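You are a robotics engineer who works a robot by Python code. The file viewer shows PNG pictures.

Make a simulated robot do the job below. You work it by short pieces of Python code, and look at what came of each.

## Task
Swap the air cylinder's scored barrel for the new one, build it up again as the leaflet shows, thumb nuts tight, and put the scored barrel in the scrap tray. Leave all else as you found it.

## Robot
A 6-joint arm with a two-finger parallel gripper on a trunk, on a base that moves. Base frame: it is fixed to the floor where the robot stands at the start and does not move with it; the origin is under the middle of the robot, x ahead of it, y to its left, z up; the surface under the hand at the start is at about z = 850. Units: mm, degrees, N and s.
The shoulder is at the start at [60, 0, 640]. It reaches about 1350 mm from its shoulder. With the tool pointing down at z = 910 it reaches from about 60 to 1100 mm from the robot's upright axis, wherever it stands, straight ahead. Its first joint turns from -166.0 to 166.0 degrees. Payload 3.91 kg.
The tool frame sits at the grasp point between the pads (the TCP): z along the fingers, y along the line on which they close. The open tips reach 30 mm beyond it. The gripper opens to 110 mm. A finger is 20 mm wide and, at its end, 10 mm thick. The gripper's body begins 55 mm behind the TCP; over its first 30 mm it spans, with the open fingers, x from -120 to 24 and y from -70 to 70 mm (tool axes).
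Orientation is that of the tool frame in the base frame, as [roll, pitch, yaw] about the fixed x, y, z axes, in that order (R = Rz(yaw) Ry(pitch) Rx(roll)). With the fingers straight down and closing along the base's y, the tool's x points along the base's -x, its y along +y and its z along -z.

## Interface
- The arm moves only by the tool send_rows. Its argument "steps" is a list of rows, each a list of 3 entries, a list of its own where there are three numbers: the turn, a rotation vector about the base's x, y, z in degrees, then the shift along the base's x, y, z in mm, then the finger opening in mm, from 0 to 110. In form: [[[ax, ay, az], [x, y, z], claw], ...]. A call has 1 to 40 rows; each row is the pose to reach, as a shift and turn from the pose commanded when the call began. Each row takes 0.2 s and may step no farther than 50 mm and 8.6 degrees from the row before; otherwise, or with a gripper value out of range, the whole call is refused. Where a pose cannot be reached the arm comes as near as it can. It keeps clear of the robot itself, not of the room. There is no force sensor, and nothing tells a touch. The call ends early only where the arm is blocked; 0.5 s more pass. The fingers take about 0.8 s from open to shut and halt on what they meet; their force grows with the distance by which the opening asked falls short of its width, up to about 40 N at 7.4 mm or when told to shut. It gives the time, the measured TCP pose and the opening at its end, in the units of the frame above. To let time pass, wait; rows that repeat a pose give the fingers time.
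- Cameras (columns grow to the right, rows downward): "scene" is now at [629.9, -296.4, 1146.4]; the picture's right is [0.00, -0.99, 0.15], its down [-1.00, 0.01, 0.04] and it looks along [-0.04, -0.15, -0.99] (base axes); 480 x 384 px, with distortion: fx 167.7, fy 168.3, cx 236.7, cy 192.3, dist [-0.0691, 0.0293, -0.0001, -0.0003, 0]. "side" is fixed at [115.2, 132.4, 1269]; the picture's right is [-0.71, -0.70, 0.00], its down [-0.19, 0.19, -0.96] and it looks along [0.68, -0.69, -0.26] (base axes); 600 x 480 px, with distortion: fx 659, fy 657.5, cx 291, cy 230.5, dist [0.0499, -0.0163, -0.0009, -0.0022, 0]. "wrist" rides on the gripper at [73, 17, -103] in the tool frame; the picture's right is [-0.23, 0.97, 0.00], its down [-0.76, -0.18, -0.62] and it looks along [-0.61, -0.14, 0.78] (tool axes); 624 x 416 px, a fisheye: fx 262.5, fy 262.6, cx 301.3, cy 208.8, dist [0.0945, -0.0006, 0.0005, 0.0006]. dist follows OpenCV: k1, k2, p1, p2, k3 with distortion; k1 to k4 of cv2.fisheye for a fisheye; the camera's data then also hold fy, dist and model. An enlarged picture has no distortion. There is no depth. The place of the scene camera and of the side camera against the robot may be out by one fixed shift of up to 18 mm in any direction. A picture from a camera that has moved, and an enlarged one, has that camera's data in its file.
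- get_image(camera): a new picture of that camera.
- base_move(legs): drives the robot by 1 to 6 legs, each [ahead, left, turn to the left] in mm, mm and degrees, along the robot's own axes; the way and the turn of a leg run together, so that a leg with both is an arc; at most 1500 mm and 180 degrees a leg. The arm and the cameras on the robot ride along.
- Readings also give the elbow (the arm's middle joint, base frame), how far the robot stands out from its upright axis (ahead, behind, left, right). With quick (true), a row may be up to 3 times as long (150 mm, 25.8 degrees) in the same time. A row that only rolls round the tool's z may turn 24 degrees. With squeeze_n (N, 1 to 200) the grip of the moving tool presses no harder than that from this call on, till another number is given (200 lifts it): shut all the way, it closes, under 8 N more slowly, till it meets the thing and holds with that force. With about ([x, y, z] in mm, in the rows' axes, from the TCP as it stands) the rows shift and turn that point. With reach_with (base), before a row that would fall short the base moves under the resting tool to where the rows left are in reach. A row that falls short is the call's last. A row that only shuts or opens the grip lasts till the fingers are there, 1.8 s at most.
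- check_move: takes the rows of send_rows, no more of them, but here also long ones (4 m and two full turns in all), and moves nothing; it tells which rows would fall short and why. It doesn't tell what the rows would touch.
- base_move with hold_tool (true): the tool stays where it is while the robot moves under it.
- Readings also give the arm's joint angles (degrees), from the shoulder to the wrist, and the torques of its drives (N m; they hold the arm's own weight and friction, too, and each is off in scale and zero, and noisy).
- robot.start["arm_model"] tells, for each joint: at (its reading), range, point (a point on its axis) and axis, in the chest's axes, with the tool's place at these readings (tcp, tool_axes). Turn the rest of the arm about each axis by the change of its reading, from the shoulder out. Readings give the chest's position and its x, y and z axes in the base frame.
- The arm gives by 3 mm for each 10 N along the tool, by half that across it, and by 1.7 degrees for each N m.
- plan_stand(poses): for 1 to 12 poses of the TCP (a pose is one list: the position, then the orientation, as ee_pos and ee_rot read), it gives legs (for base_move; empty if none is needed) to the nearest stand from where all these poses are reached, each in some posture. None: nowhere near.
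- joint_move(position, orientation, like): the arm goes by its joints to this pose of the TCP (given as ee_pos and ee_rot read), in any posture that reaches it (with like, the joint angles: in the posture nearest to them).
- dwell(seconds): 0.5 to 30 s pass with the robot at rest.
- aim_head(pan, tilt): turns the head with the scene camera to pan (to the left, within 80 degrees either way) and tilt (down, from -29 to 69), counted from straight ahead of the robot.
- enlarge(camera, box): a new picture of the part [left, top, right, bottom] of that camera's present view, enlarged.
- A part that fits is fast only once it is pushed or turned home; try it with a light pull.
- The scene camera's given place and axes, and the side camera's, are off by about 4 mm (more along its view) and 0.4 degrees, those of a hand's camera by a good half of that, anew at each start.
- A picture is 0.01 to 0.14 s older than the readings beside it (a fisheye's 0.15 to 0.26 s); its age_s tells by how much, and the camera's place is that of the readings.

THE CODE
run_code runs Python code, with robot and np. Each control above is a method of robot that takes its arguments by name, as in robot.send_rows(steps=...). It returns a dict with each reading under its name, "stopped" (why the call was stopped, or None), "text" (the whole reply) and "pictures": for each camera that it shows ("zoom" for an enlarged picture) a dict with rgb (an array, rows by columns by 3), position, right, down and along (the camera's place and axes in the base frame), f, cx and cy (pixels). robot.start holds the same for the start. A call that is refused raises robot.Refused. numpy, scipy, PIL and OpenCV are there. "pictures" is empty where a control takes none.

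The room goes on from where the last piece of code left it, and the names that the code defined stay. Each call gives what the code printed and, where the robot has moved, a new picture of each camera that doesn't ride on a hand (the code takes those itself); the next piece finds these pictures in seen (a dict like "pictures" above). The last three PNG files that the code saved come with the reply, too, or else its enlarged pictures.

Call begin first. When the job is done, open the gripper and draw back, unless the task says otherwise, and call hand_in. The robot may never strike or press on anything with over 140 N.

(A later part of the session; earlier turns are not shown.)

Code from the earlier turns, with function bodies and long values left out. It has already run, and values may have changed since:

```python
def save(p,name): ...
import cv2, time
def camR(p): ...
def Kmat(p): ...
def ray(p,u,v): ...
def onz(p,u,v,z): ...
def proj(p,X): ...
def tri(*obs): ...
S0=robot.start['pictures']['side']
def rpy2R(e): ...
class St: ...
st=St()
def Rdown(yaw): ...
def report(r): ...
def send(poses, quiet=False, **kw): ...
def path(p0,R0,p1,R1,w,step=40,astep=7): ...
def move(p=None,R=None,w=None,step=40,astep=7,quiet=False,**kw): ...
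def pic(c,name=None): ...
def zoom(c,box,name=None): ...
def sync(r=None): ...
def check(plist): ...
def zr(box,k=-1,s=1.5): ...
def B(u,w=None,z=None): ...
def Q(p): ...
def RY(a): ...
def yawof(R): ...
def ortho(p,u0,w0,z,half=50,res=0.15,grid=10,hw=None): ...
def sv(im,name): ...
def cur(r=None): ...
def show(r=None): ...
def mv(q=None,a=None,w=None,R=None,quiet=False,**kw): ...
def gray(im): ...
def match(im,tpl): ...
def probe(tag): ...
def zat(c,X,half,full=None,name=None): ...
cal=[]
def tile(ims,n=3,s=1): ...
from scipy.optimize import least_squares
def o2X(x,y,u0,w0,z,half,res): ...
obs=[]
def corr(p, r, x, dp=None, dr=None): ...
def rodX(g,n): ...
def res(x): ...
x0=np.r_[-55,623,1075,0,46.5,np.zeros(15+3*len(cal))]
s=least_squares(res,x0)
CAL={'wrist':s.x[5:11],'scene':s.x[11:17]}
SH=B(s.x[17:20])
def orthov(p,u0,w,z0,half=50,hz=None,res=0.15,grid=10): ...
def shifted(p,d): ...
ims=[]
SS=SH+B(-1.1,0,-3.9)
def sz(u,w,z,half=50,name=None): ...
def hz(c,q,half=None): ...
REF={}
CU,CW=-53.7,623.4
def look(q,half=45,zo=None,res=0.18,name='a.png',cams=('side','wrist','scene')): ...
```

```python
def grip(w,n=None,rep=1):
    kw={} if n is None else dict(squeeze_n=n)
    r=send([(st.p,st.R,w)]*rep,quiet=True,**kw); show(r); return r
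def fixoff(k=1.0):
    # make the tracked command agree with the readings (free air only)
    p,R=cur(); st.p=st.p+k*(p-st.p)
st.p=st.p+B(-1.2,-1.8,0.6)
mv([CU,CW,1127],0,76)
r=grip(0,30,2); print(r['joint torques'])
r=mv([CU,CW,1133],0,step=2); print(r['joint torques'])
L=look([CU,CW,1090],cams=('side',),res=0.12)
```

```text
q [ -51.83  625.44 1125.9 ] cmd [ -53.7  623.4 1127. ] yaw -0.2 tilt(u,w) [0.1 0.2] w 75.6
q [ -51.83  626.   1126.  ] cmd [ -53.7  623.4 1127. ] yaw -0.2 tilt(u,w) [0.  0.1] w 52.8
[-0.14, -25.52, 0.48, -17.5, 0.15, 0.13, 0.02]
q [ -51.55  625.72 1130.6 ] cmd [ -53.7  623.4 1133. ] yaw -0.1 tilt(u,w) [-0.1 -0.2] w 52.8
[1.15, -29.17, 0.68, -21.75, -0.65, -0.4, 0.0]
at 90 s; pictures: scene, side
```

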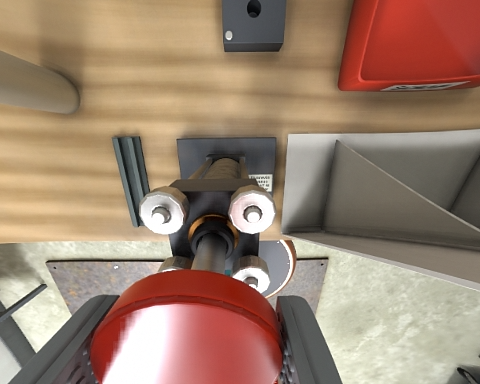

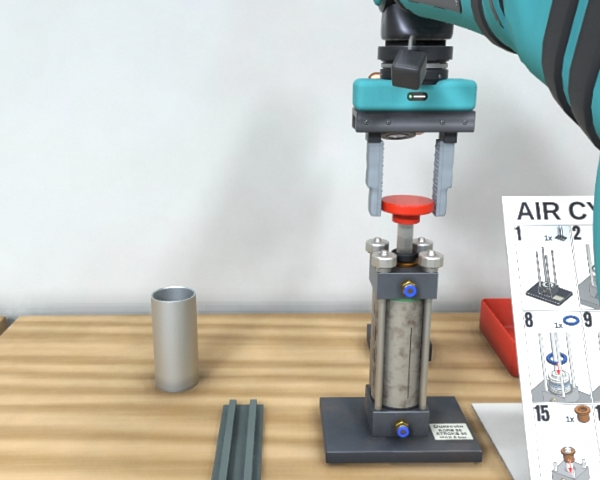

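View /workdir/runs/start0/a.png

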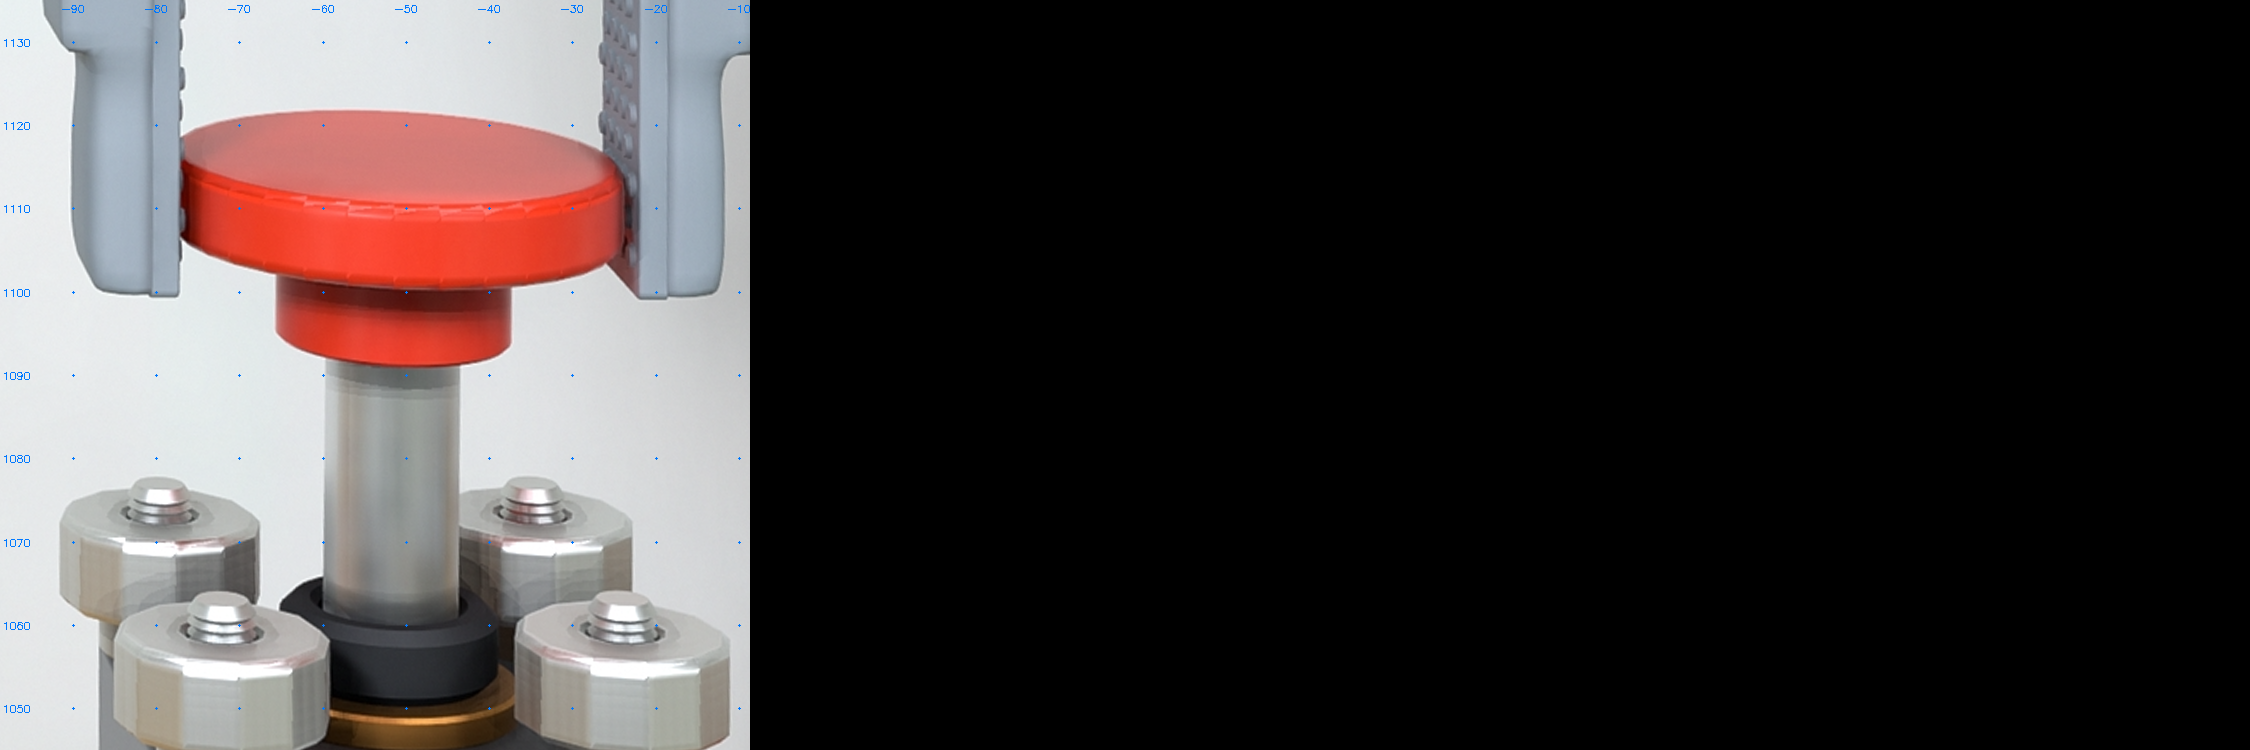

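```python
def tile(ims,n=3,s=1):
    n=min(n,len(ims))
    h=max(i.shape[0] for i in ims); w=max(i.shape[1] for i in ims)
    rows=int(np.ceil(len(ims)/n)); o=np.zeros((rows*h,n*w,3),np.uint8)
    for k,i in enumerate(ims): o[(k//n)*h:(k//n)*h+i.shape[0],(k%n)*w:(k%n)*w+i.shape[1]]=i
    s=min(s,1900/o.shape[1])
    return o if s==1 else cv2.resize(o,None,fx=s,fy=s,interpolation=cv2.INTER_AREA if s<1 else cv2.INTER_CUBIC)
st.p=st.p+B(1.3,1.8,0)
r=mv([CU,CW,1140],0,step=3); print(r['joint torques'])
r=mv([CU,CW,1151],0,step=3); print(r['joint torques'])
L=look([CU,CW,1095],cams=('side',),res=0.15)
```

```text
q [ -52.61  624.23 1137.3 ] cmd [ -53.7  623.4 1140. ] yaw -0.1 tilt(u,w) [0.1 0.1] w 52.8
[0.63, -30.15, 0.55, -20.61, 0.13, 0.23, -0.09]
q [ -53.6   621.97 1148.3 ] cmd [ -53.7  623.4 1151. ] yaw -0.1 tilt(u,w) [0.2 0.2] w 52.8
[0.47, -30.02, 0.69, -21.31, 0.34, 0.58, -0.09]
at 92 s; pictures: scene, side, a.png
```

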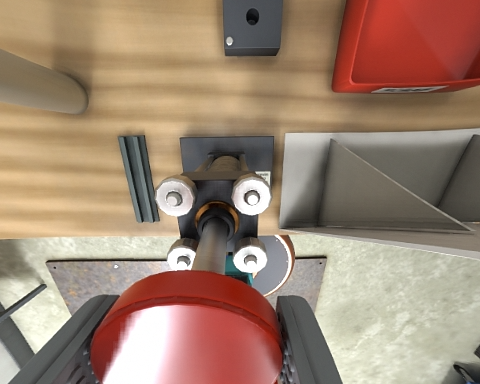

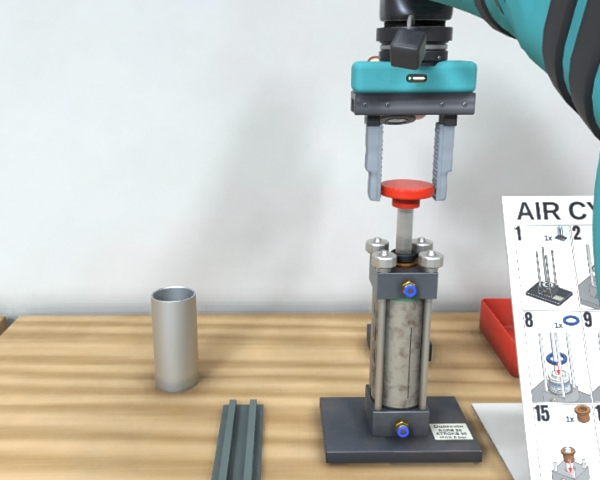

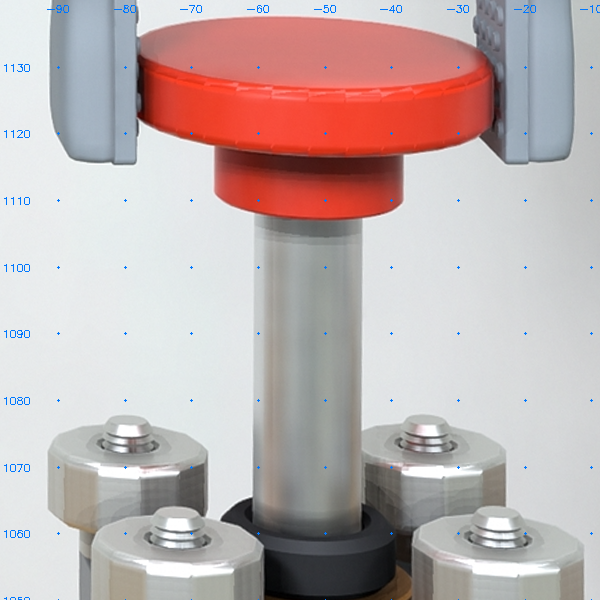

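```python
r=mv([CU,CW,1134],0,step=3); print(r['joint torques'])
r=mv([CU,CW,1128],0,step=2); print(r['joint torques'])
a0=sz(CU,CW,1085,55)
for a in (30,60,90):
    r=mv([CU,CW,1128],a); print(r['joint torques'])
a1=sz(CU,CW,1085,55)
sv(tile([orthov(x,CU,CW,1085,half=42,res=0.14) for x in (a0,a1)]),'a.png')
```

```text
q [ -53.25  622.47 1133.8 ] cmd [ -53.7  623.4 1134. ] yaw -0.0 tilt(u,w) [0.4 0.3] w 52.8
[-0.57, -28.65, 0.76, -19.5, 0.56, 0.57, -0.07]
q [ -54.59  622.4  1127.3 ] cmd [ -53.7  623.4 1128. ] yaw -0.0 tilt(u,w) [0.4 0.3] w 52.8
[-0.02, -28.7, 0.9, -20.04, 0.22, 0.53, -0.06]
q [ -54.02  623.81 1126.5 ] cmd [ -53.7  623.4 1128. ] yaw 30.0 tilt(u,w) [0.53 0.08] w 52.8
[-0.25, -28.24, 0.57, -21.02, 0.38, 0.18, 0.01]
q [ -53.67  623.6  1126.4 ] cmd [ -53.7  623.4 1128. ] yaw 59.9 tilt(u,w) [0.03 0.45] w 52.8
[0.01, -27.02, 0.63, -19.36, 0.49, 0.52, -0.03]
q [ -53.95  624.3  1127.6 ] cmd [ -53.7  623.4 1128. ] yaw 90.0 tilt(u,w) [-0.1  0.1] w 52.8
[0.1, -27.11, 0.38, -18.94, 0.5, 0.51, -0.03]
at 99 s; pictures: scene, side, a.png
```

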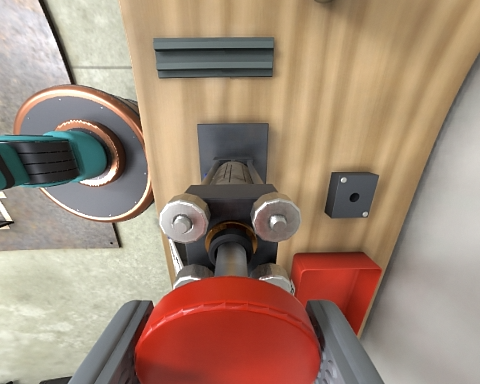

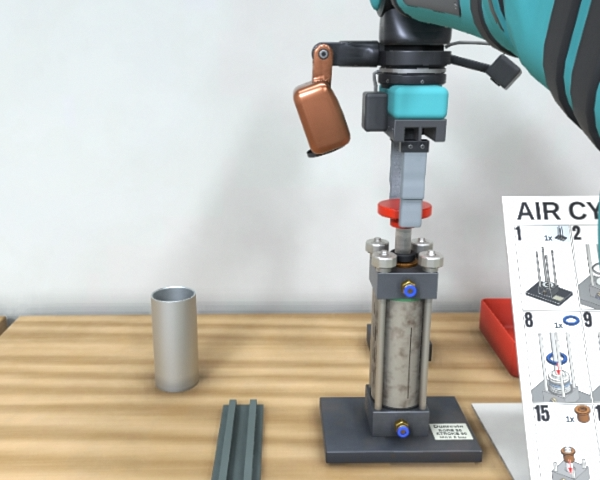

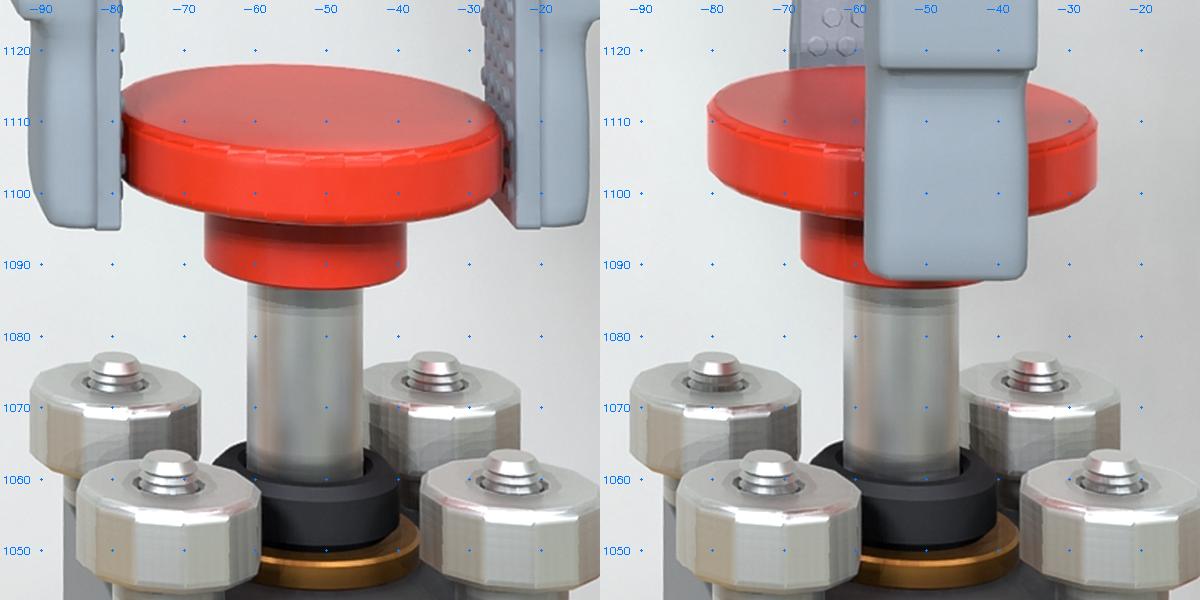

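```python
mv([CU,CW,1128],0)
r=mv([CU,CW,1178],0,step=8); print(r['joint torques'])
ims=[]
for z in range(1182,1200,3):
    r=mv([CU,CW,z],0,step=1.5); tq=r['joint torques']; print('   load',round(-(tq[1]+25.8)/0.575,1),round(-(tq[3]+17.4)/0.57,1))
    if z>1186 and tq[3]>-19: break
a0=sz(CU,CW,1120,90); a1=sz(-54,623,900,60)
sv(tile([orthov(a0,CU,CW,1120,half=70,res=0.22),orthov(a1,-54,591,890,half=45,hz=35,res=0.12)]),'a.png')
```

```text
q [ -54.73  624.09 1126.5 ] cmd [ -53.7  623.4 1128. ] yaw -0.0 tilt(u,w) [0.3 0.3] w 52.8
q [ -52.75  622.82 1175.6 ] cmd [ -53.7  623.4 1178. ] yaw -0.2 tilt(u,w) [-0.1  0.1] w 52.8
[0.27, -28.85, 0.66, -20.79, 0.19, 0.04, -0.05]
q [ -54.09  623.46 1181.3 ] cmd [ -53.7  623.4 1182. ] yaw -0.2 tilt(u,w) [0.  0.1] w 52.8
   load 5.4 5.4
q [ -53.81  623.6  1185.2 ] cmd [ -53.7  623.4 1185. ] yaw -0.2 tilt(u,w) [0.  0.1] w 52.8
   load 6.4 5.2
q [ -54.38  622.61 1186.9 ] cmd [ -53.7  623.4 1188. ] yaw -0.2 tilt(u,w) [0.  0.1] w 52.8
   load 6.9 4.9
q [ -54.87  622.96 1191.1 ] cmd [ -53.7  623.4 1191. ] yaw -0.2 tilt(u,w) [-0.1  0.1] w 52.8
   load 2.9 1.1
at 108 s; pictures: scene, side, a.png
```

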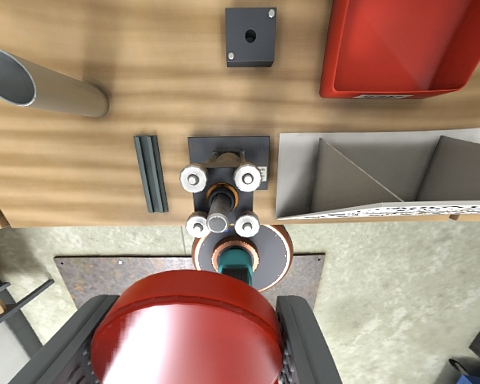

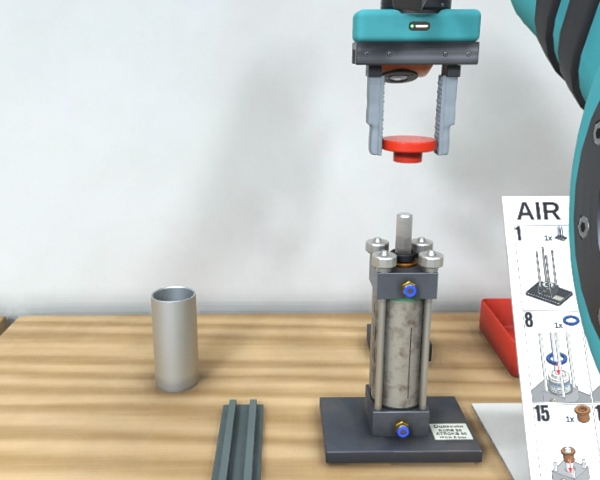

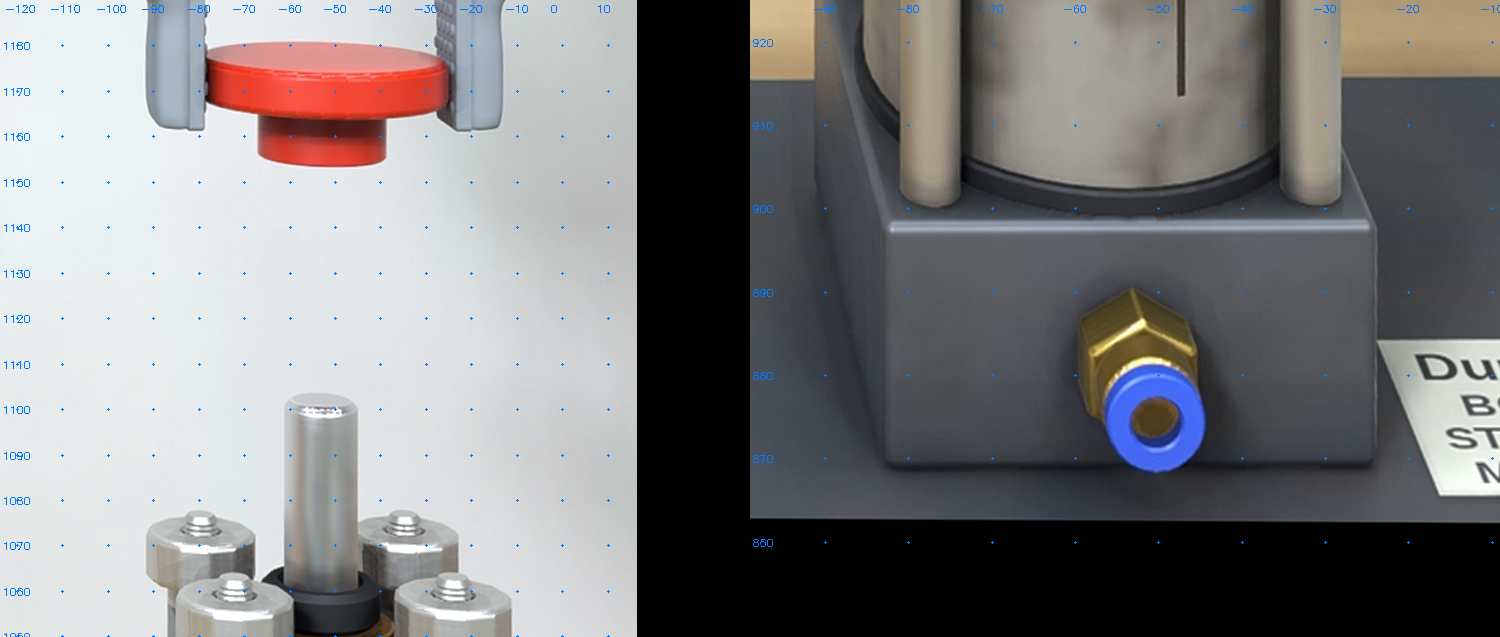

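```python
mv([-300,650,1190],0,quiet=True); mv([-490,790,1100],0,quiet=True); r=mv([-490,790,930],0); print(r['text'])
W=pic('wrist','w.png')
```

```text
q [-492.36  788.35  930.1 ] cmd [-490.  790.  930.] yaw -0.2 tilt(u,w) [-0.1  0.1] w 52.8
time: 113.8
ee_pos: [905.6, -209.3, 930.1]
ee_rot: [179.9, 0.1, 134.8]
width: 52.8
joint angles: [14.0, 27.6, 0.0, 67.6, 0.0, 84.3, 31.2]
joint torques: [0.13, -55.72, 0.71, -18.49, 0.02, -0.02, -0.1]
elbow: [364.9, -73.8, 1143.7]
joints allow a turn about the tool's z of: [140.0, -200.0]
robot x, y, heading: [-4.0, 0.1, 0.1]
stands out: [1011.0, 304.0, 305.0, 317.0]
chest position: [63.8, 0.1, 638.8]
chest axes: [[1.0, 0.0, -0.0051], [0.0, 1.0, 0.0011], [0.0051, -0.0011, 1.0]]
head pan, tilt: [-0.1, 19.9]
at 114 s; pictures: scene, side, w.png
```

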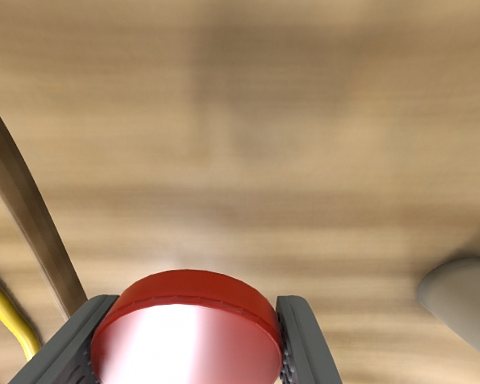

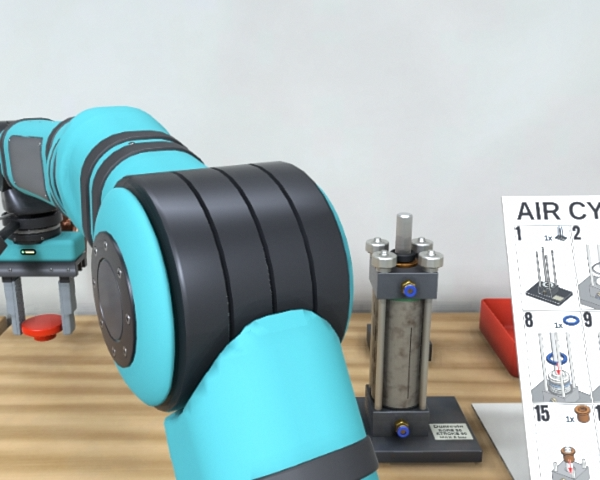

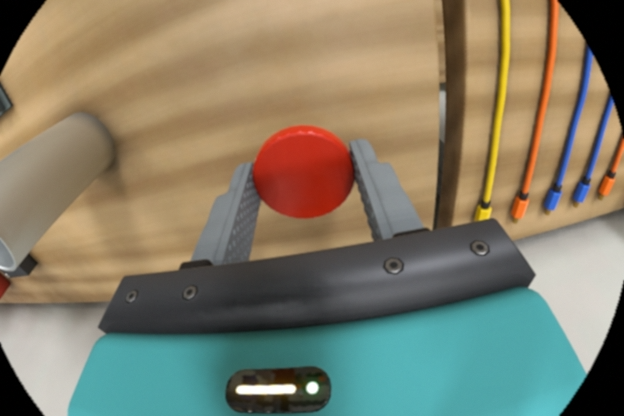

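```python
def fz(r=None):
    r=r or st.last; p=np.array(r['ee_pos']); e=np.array(r['elbow']); tq=r['joint torques']
    sh=np.array([60.,0]); d=p[:2]-sh; l2=np.linalg.norm(d); l4=(p[:2]-e[:2])@d/l2
    return np.array([tq[1]/l2*1000,tq[3]/l4*1000])   # more positive = pushed up
def touch(zmin,step=1.0,thr=3.0,base=None,verbose=True):
    q=Q(st.p); hist=[fz()] if base is None else [base]; log=[]
    while q[2]-step>=zmin-1e-6:
        q[2]-=step; r=send([(B(q),st.R,st.w)]*2,quiet=True)
        b=np.mean(hist[:4],0); f=float(np.mean(fz()-b)); log.append((round(float(q[2]),1),r['ee_pos'][2],round(f,1)))
        if f>thr: 
            if verbose: print('touch',log)
            return True
        if base is None and f<thr*0.5: hist.append(fz())
    if verbose: print('no touch',log)
    return False
mv([-490,790,899],0,step=10)
touch(880,1.5)
show()
```

```text
q [-490.94  789.48  899.6 ] cmd [-490.  790.  899.] yaw -0.2 tilt(u,w) [-0.1  0.1] w 52.8
touch [(897.5, 897.0, -0.2), (896.0, 895.5, 0.4), (894.5, 893.7, 0.6), (893.0, 892.7, 0.4), (891.5, 890.2, 0.1), (890.0, 890.2, -0.4), (888.5, 888.7, -0.1), (887.0, 887.4, 0.8), (885.5, 887.4, 3.5)]
q [-489.53  789.06  887.4 ] cmd [-490.   790.   885.5] yaw -0.2 tilt(u,w) [0.  0.1] w 52.8
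at 120 s; pictures: scene, side
```

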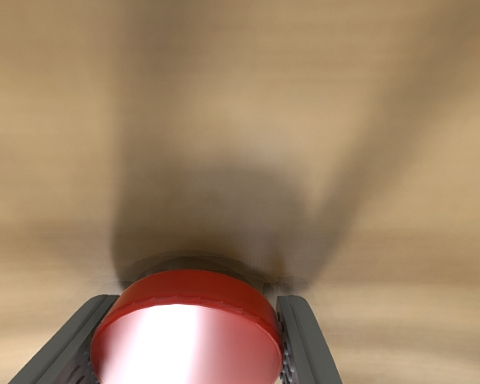

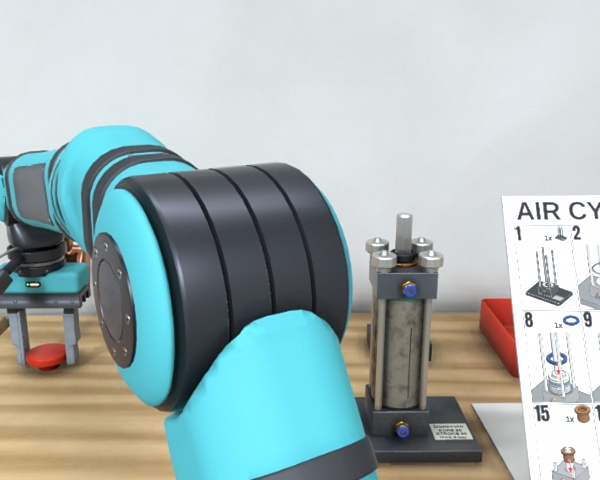

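```python
mv([-490,790,886.8],0); PARK={'knob':Q(cur()[0])}
grip(76,None,2); mv([-490,790,930],0,step=15); W=pic('wrist','w.png')
mv([-490,790,1150],0,quiet=True); mv([CU,CW,1165],0,quiet=True)
cal=[]
for (du,dw,z,a) in [(0,0,1145,0),(0,0,1145,-60),(0,0,1145,-120),(0,0,1145,60),(0,0,1145,120),(0,0,1190,90),(0,0,1190,0),(0,0,1190,-90),(-30,-20,1145,-90),(25,20,1145,-30),(0,-30,1145,0),(0,0,1145,90)]:
    mv([CU+du,CW+dw,z],a,50,quiet=True); st.last=robot.dwell(seconds=0.5)
    d=dict(a=a,r=st.last)
    for c in ['wrist','scene']:
        full=corr(pic(c),st.last,CAL[c],SH if c=='scene' else None)
        dist=np.linalg.norm(B(CU,CW,1070)-full['position']); h=full['f']*50/dist*1.15
        d[c]=hz(c,[CU,CW,1070],h)
    d['side']=sz(CU+du,CW+dw,z-15,50)
    cal.append(d)
sv(tile([ortho(d['wrist'],CU,CW,1070.3,half=40,res=0.2) for d in cal],4),'a.png')
sv(tile([ortho(d['scene'],CU,CW,1070.3,half=40,res=0.2) for d in cal],4),'b.png')
```

```text
q [-489.74  789.13  887.4 ] cmd [-490.   790.   886.8] yaw -0.3 tilt(u,w) [ 0.2 -0.1] w 52.8
q [-491.09  789.06  885.3 ] cmd [-490.   790.   886.8] yaw -0.2 tilt(u,w) [0.2 0.3] w 75.8
q [-488.54  788.92  930.  ] cmd [-490.  790.  930.] yaw -0.2 tilt(u,w) [0.2 0.3] w 75.8
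at 163 s; pictures: scene, side, w.png, a.png, b.png
```

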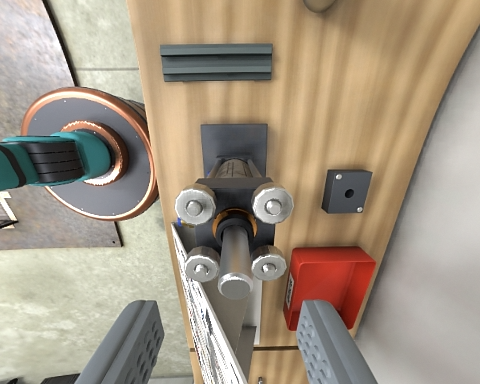

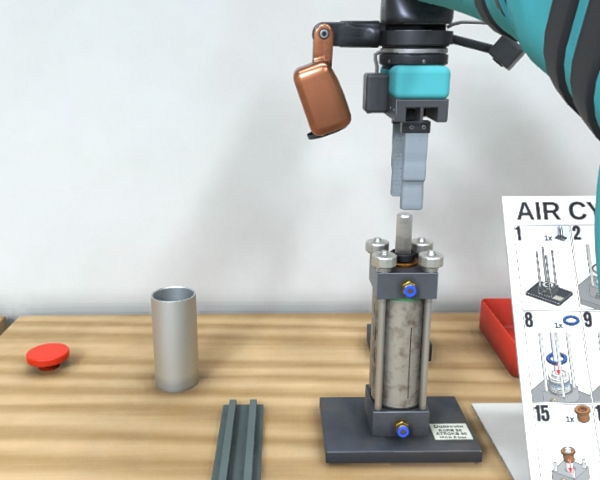

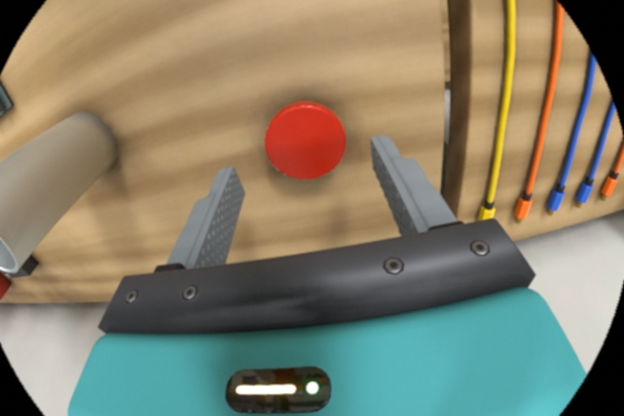

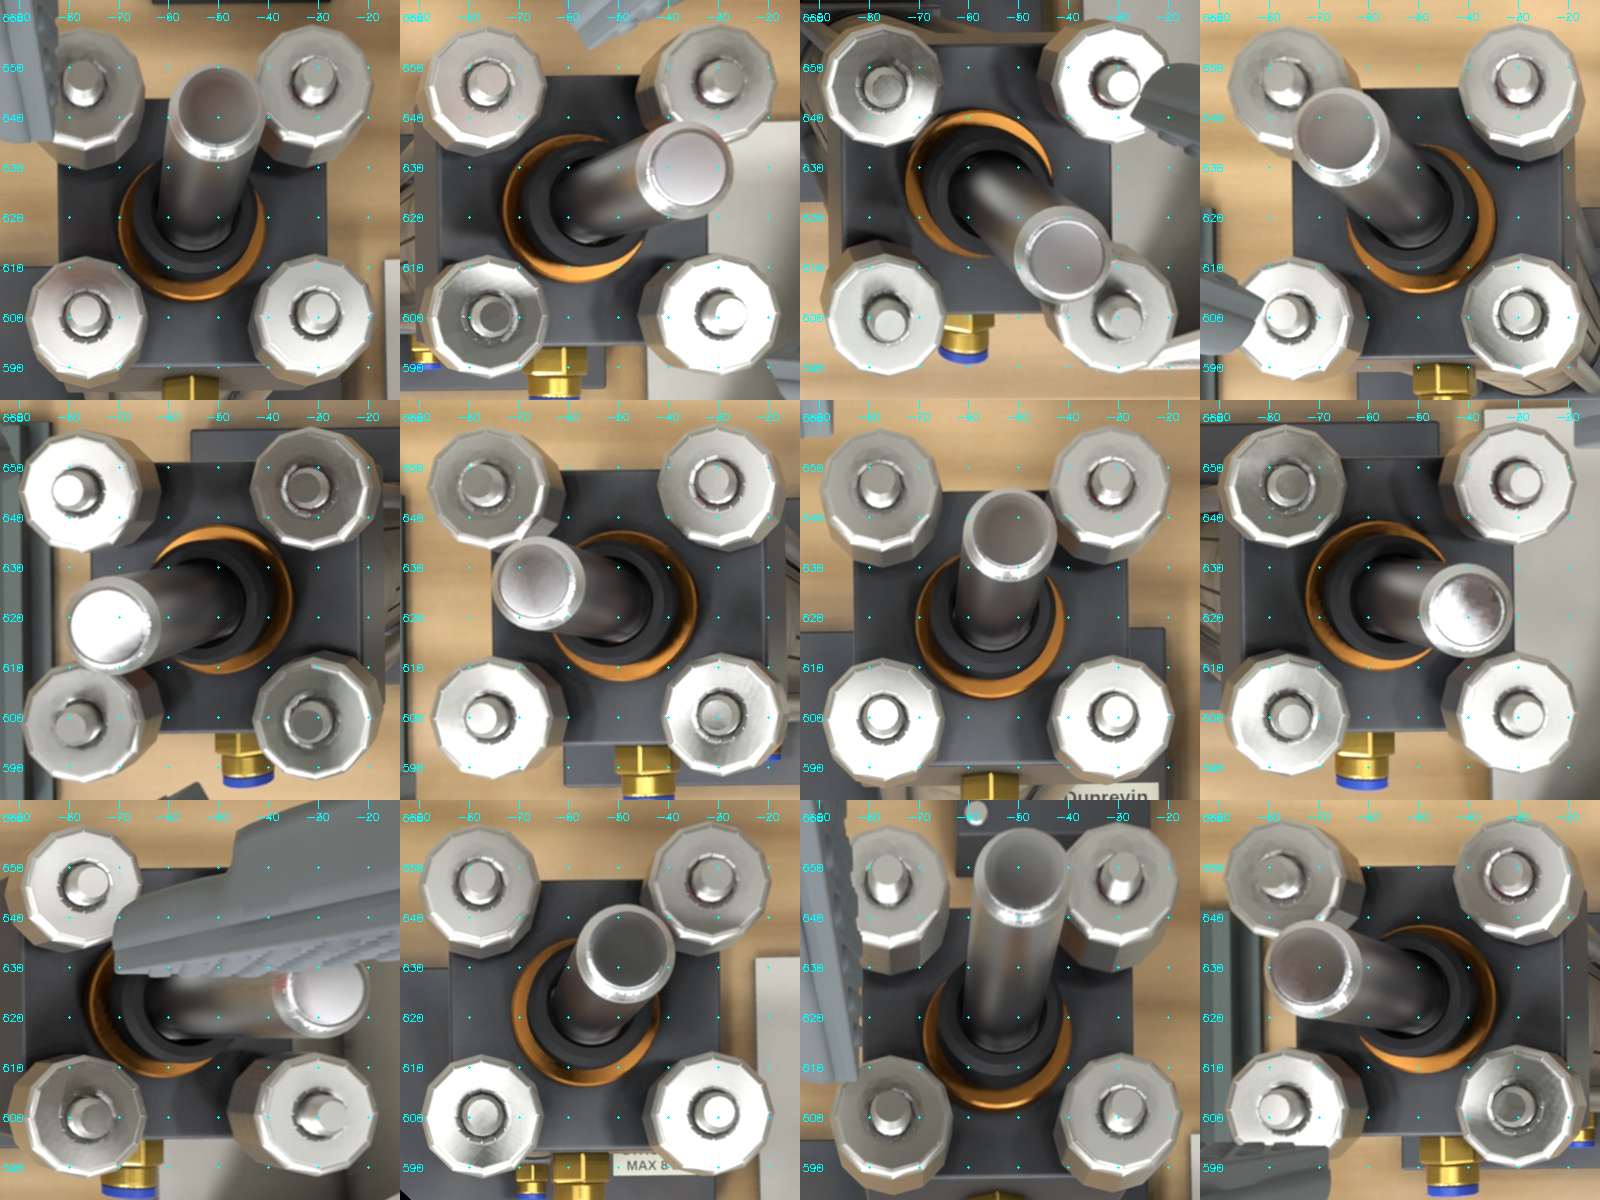

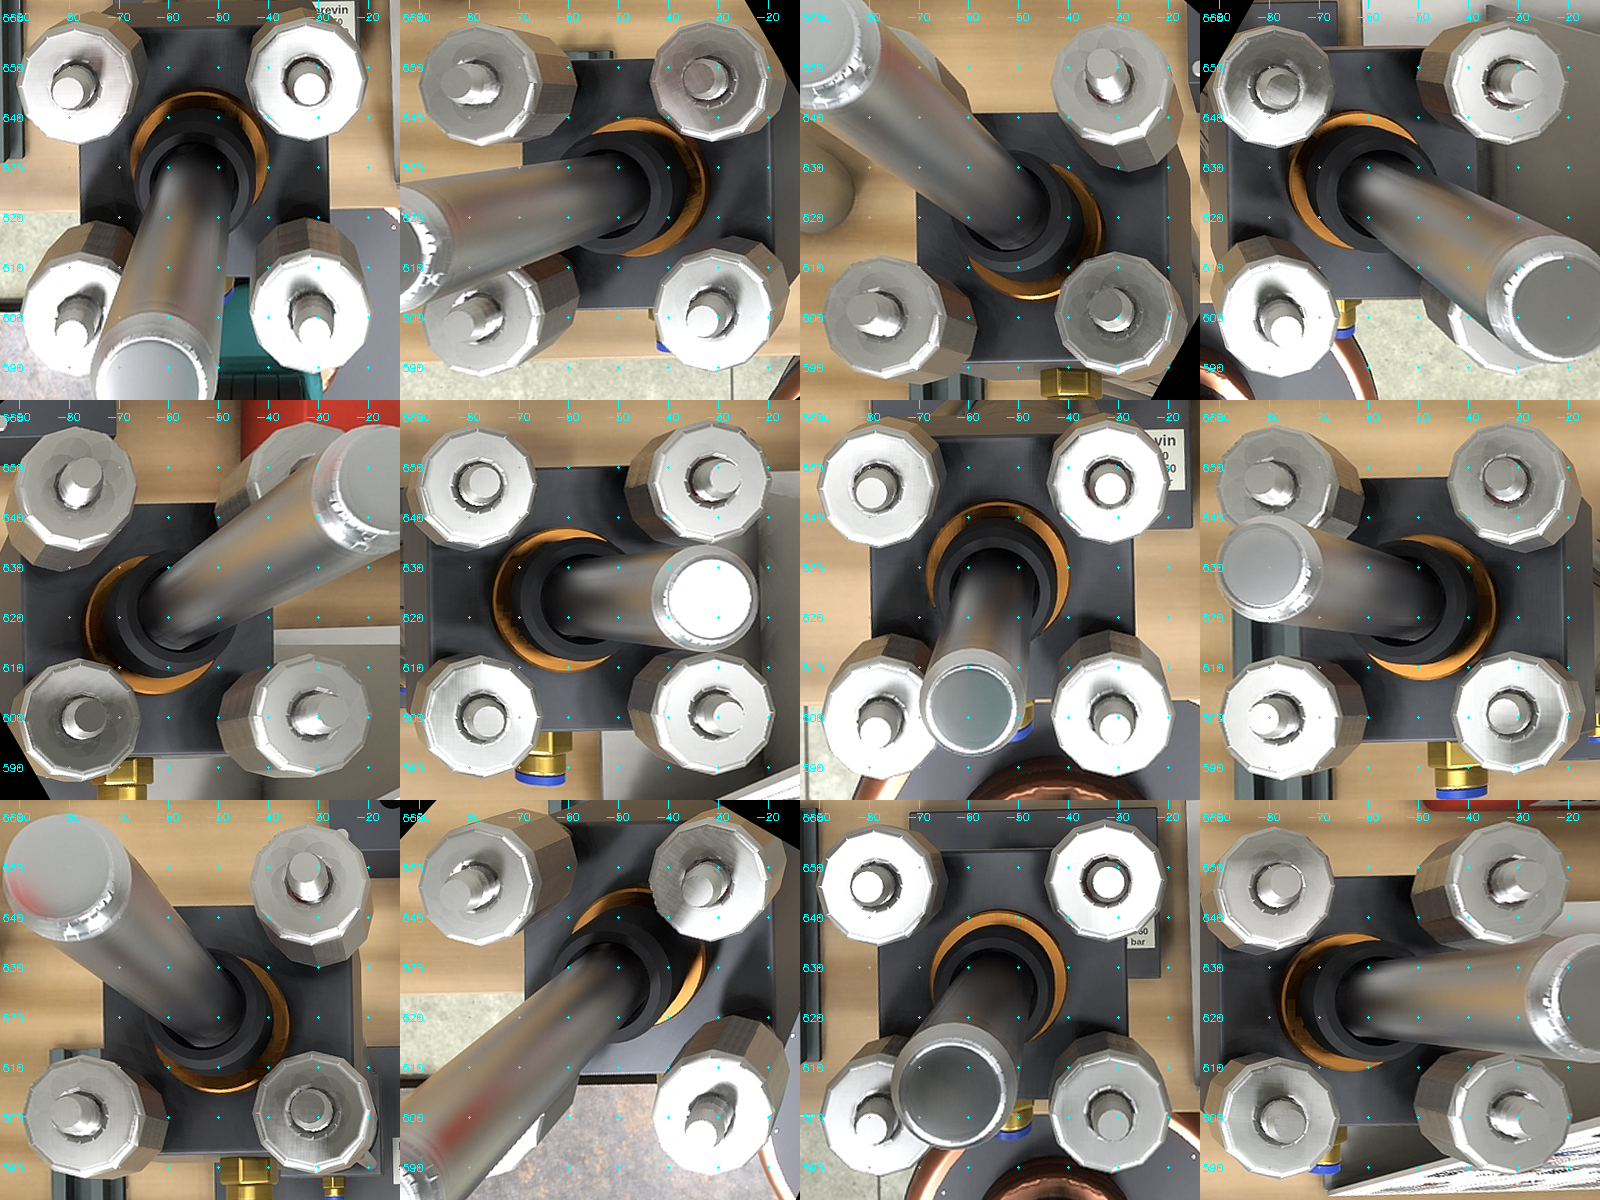

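```python
from scipy.ndimage import map_coordinates, gaussian_filter
def samp(p,X,g=None):
    if g is None:
        if 'g' not in p: p['g']=gaussian_filter(p['rgb'].astype(np.float32),(0.8,0.8,0))
        g=p['g']
    uv=proj(p,X.reshape(-1,3)).astype(np.float32).reshape(-1,X.shape[-2],2)
    o=np.concatenate([cv2.remap(g,uv[i:i+30000,:,0].copy(),uv[i:i+30000,:,1].copy(),cv2.INTER_LINEAR,borderMode=cv2.BORDER_REPLICATE) for i in range(0,len(uv),30000)])
    return o.reshape(X.shape[:-1]+(3,))
def circ(p,u,w,z,r,rng=1.2,stp=0.1,d=0.2,ang=(0,360),n=48):
    th=np.radians(np.linspace(ang[0],ang[1],n,endpoint=False)); e=np.c_[np.cos(th),np.sin(th),0*th]
    o=np.arange(-rng,rng+1e-6,stp); DU,DW=np.meshgrid(o,o); C=np.c_[u+DU.ravel(),w+DW.ravel(),np.full(DU.size,z)]
    a=samp(p,B(C[:,None,:]+e*(r-d))); b=samp(p,B(C[:,None,:]+e*(r+d)))
    s=np.sqrt(np.linalg.norm(a-b,axis=-1)+2).mean(1); k=s.argmax(); return C[k],float(s[k])
cw=[dict(BL=(85,81),BR=(315,80),FL=(88,312),FR=(319,310)),dict(BL=(490,84),BR=(721,84),FL=(492,316),FR=(725,313)),dict(BL=(885,88),BR=(1122,86),FL=(888,323),FR=(1123,321)),dict(BL=(1281,82),BR=(1516,80),FL=(1283,315),FR=(1517,312)),
dict(BL=(68,490),BR=(303,488),FL=(71,723),FR=(307,722)),dict(BL=(478,484),BR=(716,482),FL=(480,719),FR=(717,716)),dict(BL=(877,484),BR=(1114,481),FL=(881,716),FR=(1117,714)),dict(BL=(1288,485),BR=(1523,483),FL=(1291,718),FR=(1526,715)),
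dict(BL=(92,885),FL=(93,1118),FR=(326,1115)),dict(BL=(479,881),BR=(714,879),FL=(482,1115),FR=(718,1112)),dict(BL=(888,878),BR=(1124,876),FL=(890,1110),FR=(1127,1108)),dict(BL=(1274,877),BR=(1511,874),FL=(1277,1110),FR=(1513,1107))]
cs=[dict(BL=(69,91),BR=(310,88),FL=(73,333),FR=(313,329)),dict(BL=(458,86),BR=(702,80),FL=(463,327),FR=(704,323)),dict(BR=(1100,68),FL=(866,312),FR=(1106,304)),dict(BL=(1283,91),BR=(1522,86),FL=(1286,329)),
dict(BL=(86,474),FL=(89,717),FR=(331,710)),dict(BL=(485,483),BR=(723,478),FL=(488,721),FR=(727,717)),dict(BL=(872,491),BR=(1110,487),FL=(875,730),FR=(1113,726)),dict(BL=(1261,482),BR=(1501,478),FL=(1264,720),FR=(1504,715)),
dict(BR=(303,868),FL=(66,1111),FR=(307,1107)),dict(BL=(458,894),BR=(698,890),FR=(701,1131)),dict(BL=(867,887),BR=(1108,884),FL=(871,1127),FR=(1112,1123)),dict(BL=(1290,882),BR=(1532,876),FL=(1293,1122),FR=(1536,1118))]
for c,cl in (('wrist',cw),('scene',cs)):
    for rr in (2.4,2.5,2.6,2.7,2.8,2.9):
        print(c,rr,np.mean([circ(cal[i][c],*Q(o2X(x%400,y%400,CU,CW,1070.3,40,0.2)),rr,0.6)[1] for i in range(0,12,2) for x,y in cl[i].values()]).round(2),end='; ')
    print()
obs=[];dd=[]
for c,cl in (('wrist',cw),('scene',cs)):
    for i in range(12):
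        for n,(x,y) in cl[i].items():
            q=Q(o2X(x%400,y%400,CU,CW,1070.3,40,0.2)); q2,s_=circ(cal[i][c],*q,2.65 if c=='wrist' else 2.7,0.6); dd.append(q2-q)
            obs.append((c,i,n,proj(cal[i][c],B((q+2*q2)/3))))
print(np.std(dd,0),np.mean(dd,0))
def res(x):
    g=x[:5]; X={'wrist':x[5:11],'scene':x[11:17]}; sh=x[17:20]; D=x[20:].reshape(-1,6); o=[]; cache={}
    for c,i,n,uv in obs:
        if (c,i) not in cache: cache[c,i]=corr(cal[i][c]['raw'],cal[i]['r'],X[c],D[i,:3]+(B(sh) if c=='scene' else 0),D[i,3:])
        p=cache[c,i]; P=rodX(g,n)
        o+=list((proj(p,P)-uv)*np.linalg.norm(P-p['position'])/p['f']/0.15)
    o+=list(x[5:8]/2)+list(x[8:11]/0.25)+list(x[11:14]/4)+list(x[14:17]/0.4)+list((D/[.7,.7,.7,.08,.08,.08]).ravel())+list(sh/10)+[(g[2]-1070.3)/0.4]
    return np.array(o)
x0=np.r_[CU,CW,1070.3,0.5,46.5,CAL['wrist'],CAL['scene'],Q(SH),np.zeros(72)]
s=least_squares(res,x0,loss='soft_l1',f_scale=2); print(s.x[:5],s.x[5:11],s.x[11:17],s.x[17:20],s.cost,len(obs)); print(s.x[20:].reshape(-1,6))
print(np.sqrt(np.diag(np.linalg.inv(s.jac.T@s.jac)))[:20])
```

```text
wrist 2.4 4.51; wrist 2.5 4.66; wrist 2.6 4.87; wrist 2.7 5.19; wrist 2.8 5.77; wrist 2.9 6.32; 
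scene 2.4 5.03; scene 2.5 5.25; scene 2.6 5.5; scene 2.7 5.85; scene 2.8 6.53; scene 2.9 7.45; 
[0.37 0.41 0.  ] [0.12 0.15 0.  ]
[ -53.56  623.53 1070.43    0.82   46.01] [-1.1   0.14  3.99  0.56 -0.36  0.03] [ 3.27 -8.54  2.05  0.21 -0.02 -0.21] [ 4.04 -7.2  -5.67] 259.8174541278725 90
[[-0.05  0.02  0.52 -0.05 -0.03  0.01]
 [ 0.21  0.22  0.03 -0.05  0.05  0.03]
 [ 0.05  0.07  0.05  0.01 -0.   -0.13]
 [ 0.32  0.14  0.56 -0.01  0.02 -0.04]
 [ 0.17 -1.02 -1.14 -0.03  0.02  0.06]
 [ 0.16  0.31 -0.27 -0.02  0.   -0.01]
 [-0.08 -0.33  0.19 -0.02 -0.03  0.01]
 [ 0.02  0.06 -1.1   0.03 -0.03 -0.04]
 [-0.1  -0.13  0.11  0.    0.02  0.02]
 [-0.57 -0.29  0.47 -0.01  0.    0.02]
 [ 0.17  0.23  0.35 -0.02 -0.05  0.01]
 [-0.33  0.57 -0.61 -0.04  0.07  0.02]]
[0.23 0.23 0.41 0.21 0.35 0.76 0.55 1.47 0.13 0.14 0.21 0.61 0.4  3.81 0.1  0.12 0.21 0.07 0.08 3.88]
at 163 s; pictures: none, as the robot has not moved
```

```python
for c,cl in (('wrist',cw),('scene',cs)):
    for rr in (2.9,3.0,3.1,3.2,3.3):
        print(c,rr,np.mean([circ(cal[i][c],*Q(o2X(x%400,y%400,CU,CW,1070.3,40,0.2)),rr,0.6)[1] for i in range(0,12,2) for x,y in cl[i].values()]).round(2),end='; ')
    print()
obs=[];dd=[]
for c,cl in (('wrist',cw),('scene',cs)):
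    for i in range(12):
        for n,(x,y) in cl[i].items():
            q=Q(o2X(x%400,y%400,CU,CW,1070.3,40,0.2)); q2,s_=circ(cal[i][c],*q,2.95 if c=='wrist' else 3.0,0.6,0.05); dd.append(q2-q)
            obs.append((c,i,n,proj(cal[i][c],B(q2))))
print(np.std(dd,0),np.mean(dd,0))
s=least_squares(res,x0,loss='soft_l1',f_scale=1.5); print(s.x[:5],s.x[5:11],s.x[11:17],s.x[17:20],s.cost,len(obs)); print(s.x[20:].reshape(-1,6)[:,:3])
print(np.std(res(s.x)[:180])*0.15)
```

```text
wrist 2.9 6.32; wrist 3.0 6.58; wrist 3.1 6.46; wrist 3.2 6.23; wrist 3.3 6.12; 
scene 2.9 7.45; scene 3.0 8.06; scene 3.1 8.08; scene 3.2 7.56; scene 3.3 7.05; 
[0.36 0.4  0.  ] [-0.01  0.05  0.  ]
[ -53.59  623.42 1070.39    0.8    46.18] [ 0.14 -0.19  4.4   0.48 -0.69  0.02] [ 3.49 -8.85 -0.96  0.14 -0.14 -0.17] [ 4.01 -7.33 -8.76] 247.56502640598842 90
[[ 0.09  0.05  0.43]
 [ 0.15  0.16 -0.02]
 [-0.12  0.05  0.13]
 [ 0.37  0.29  0.84]
 [ 0.14 -0.85 -1.16]
 [ 0.1   0.18 -0.22]
 [-0.17 -0.27 -0.01]
 [ 0.17  0.28 -1.23]
 [-0.06 -0.08  0.07]
 [-0.49 -0.46  0.54]
 [ 0.16  0.25  0.09]
 [-0.38  0.19 -0.29]]
0.3764044033774953
at 163 s; pictures: none, as the robot has not moved
```

```python
rr=res(s.x)[:180].reshape(-1,2)*0.15
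for c in ('wrist','scene'):
    print(c,[ (i,n,tuple(np.round(r_,1))) for (cc,i,n,uv),r_ in zip(obs,rr) if cc==c and np.linalg.norm(r_)>0.45].__repr__().replace('np.float64',''))
print({k:v for k,v in cal[0]['wrist']['raw'].items() if k!='rgb'})
ims=[]
for (c,i,n,uv) in obs[::4]:
    p=cal[i][c]; q=Q(onz(p,*uv,1070.3)); im=ortho(p,q[0],q[1],1070.3,half=6,res=0.05,grid=0); 
    for t in np.arange(0,360,15): cv2.circle(im,(int(120+60*np.cos(np.radians(t))),int(120+60*np.sin(np.radians(t)))),1,(255,0,0),-1)
    ims.append(im)
sv(tile(ims,6),'a.png')
```

```text
wrist [(0, 'BL', ((0.8), (0.1))), (0, 'BR', ((0.2), (1.3))), (1, 'BR', ((1.0), (1.7))), (3, 'BL', ((-1.0), (0.2))), (5, 'BL', ((0.1), (-0.5))), (6, 'BL', ((-1.1), (1.6))), (9, 'FL', ((-0.4), (0.2))), (10, 'BL', ((0.0), (1.1))), (10, 'BR', ((1.3), (0.8))), (10, 'FR', ((0.5), (-0.3))), (11, 'BL', ((-0.0), (0.5))), (11, 'BR', ((1.0), (-0.2))), (11, 'FL', ((1.1), (-0.2))), (11, 'FR', ((1.2), (-0.2)))]
scene [(4, 'FL', ((-0.7), (-0.2))), (4, 'FR', ((-1.0), (0.1))), (9, 'BR', ((-0.7), (0.1))), (9, 'FR', ((-0.8), (0.0)))]
{'position': array([ 438. , -337.5, 1247.8]), 'right': array([ 0.85,  0.52, -0.  ]), 'down': array([ 0.41, -0.66,  0.62]), 'along': array([ 0.33, -0.53, -0.78]), 'f': 936.1, 'cx': 302.6, 'cy': 604.4, 'age_s': 0.225}
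at 163 s; pictures: a.png
```

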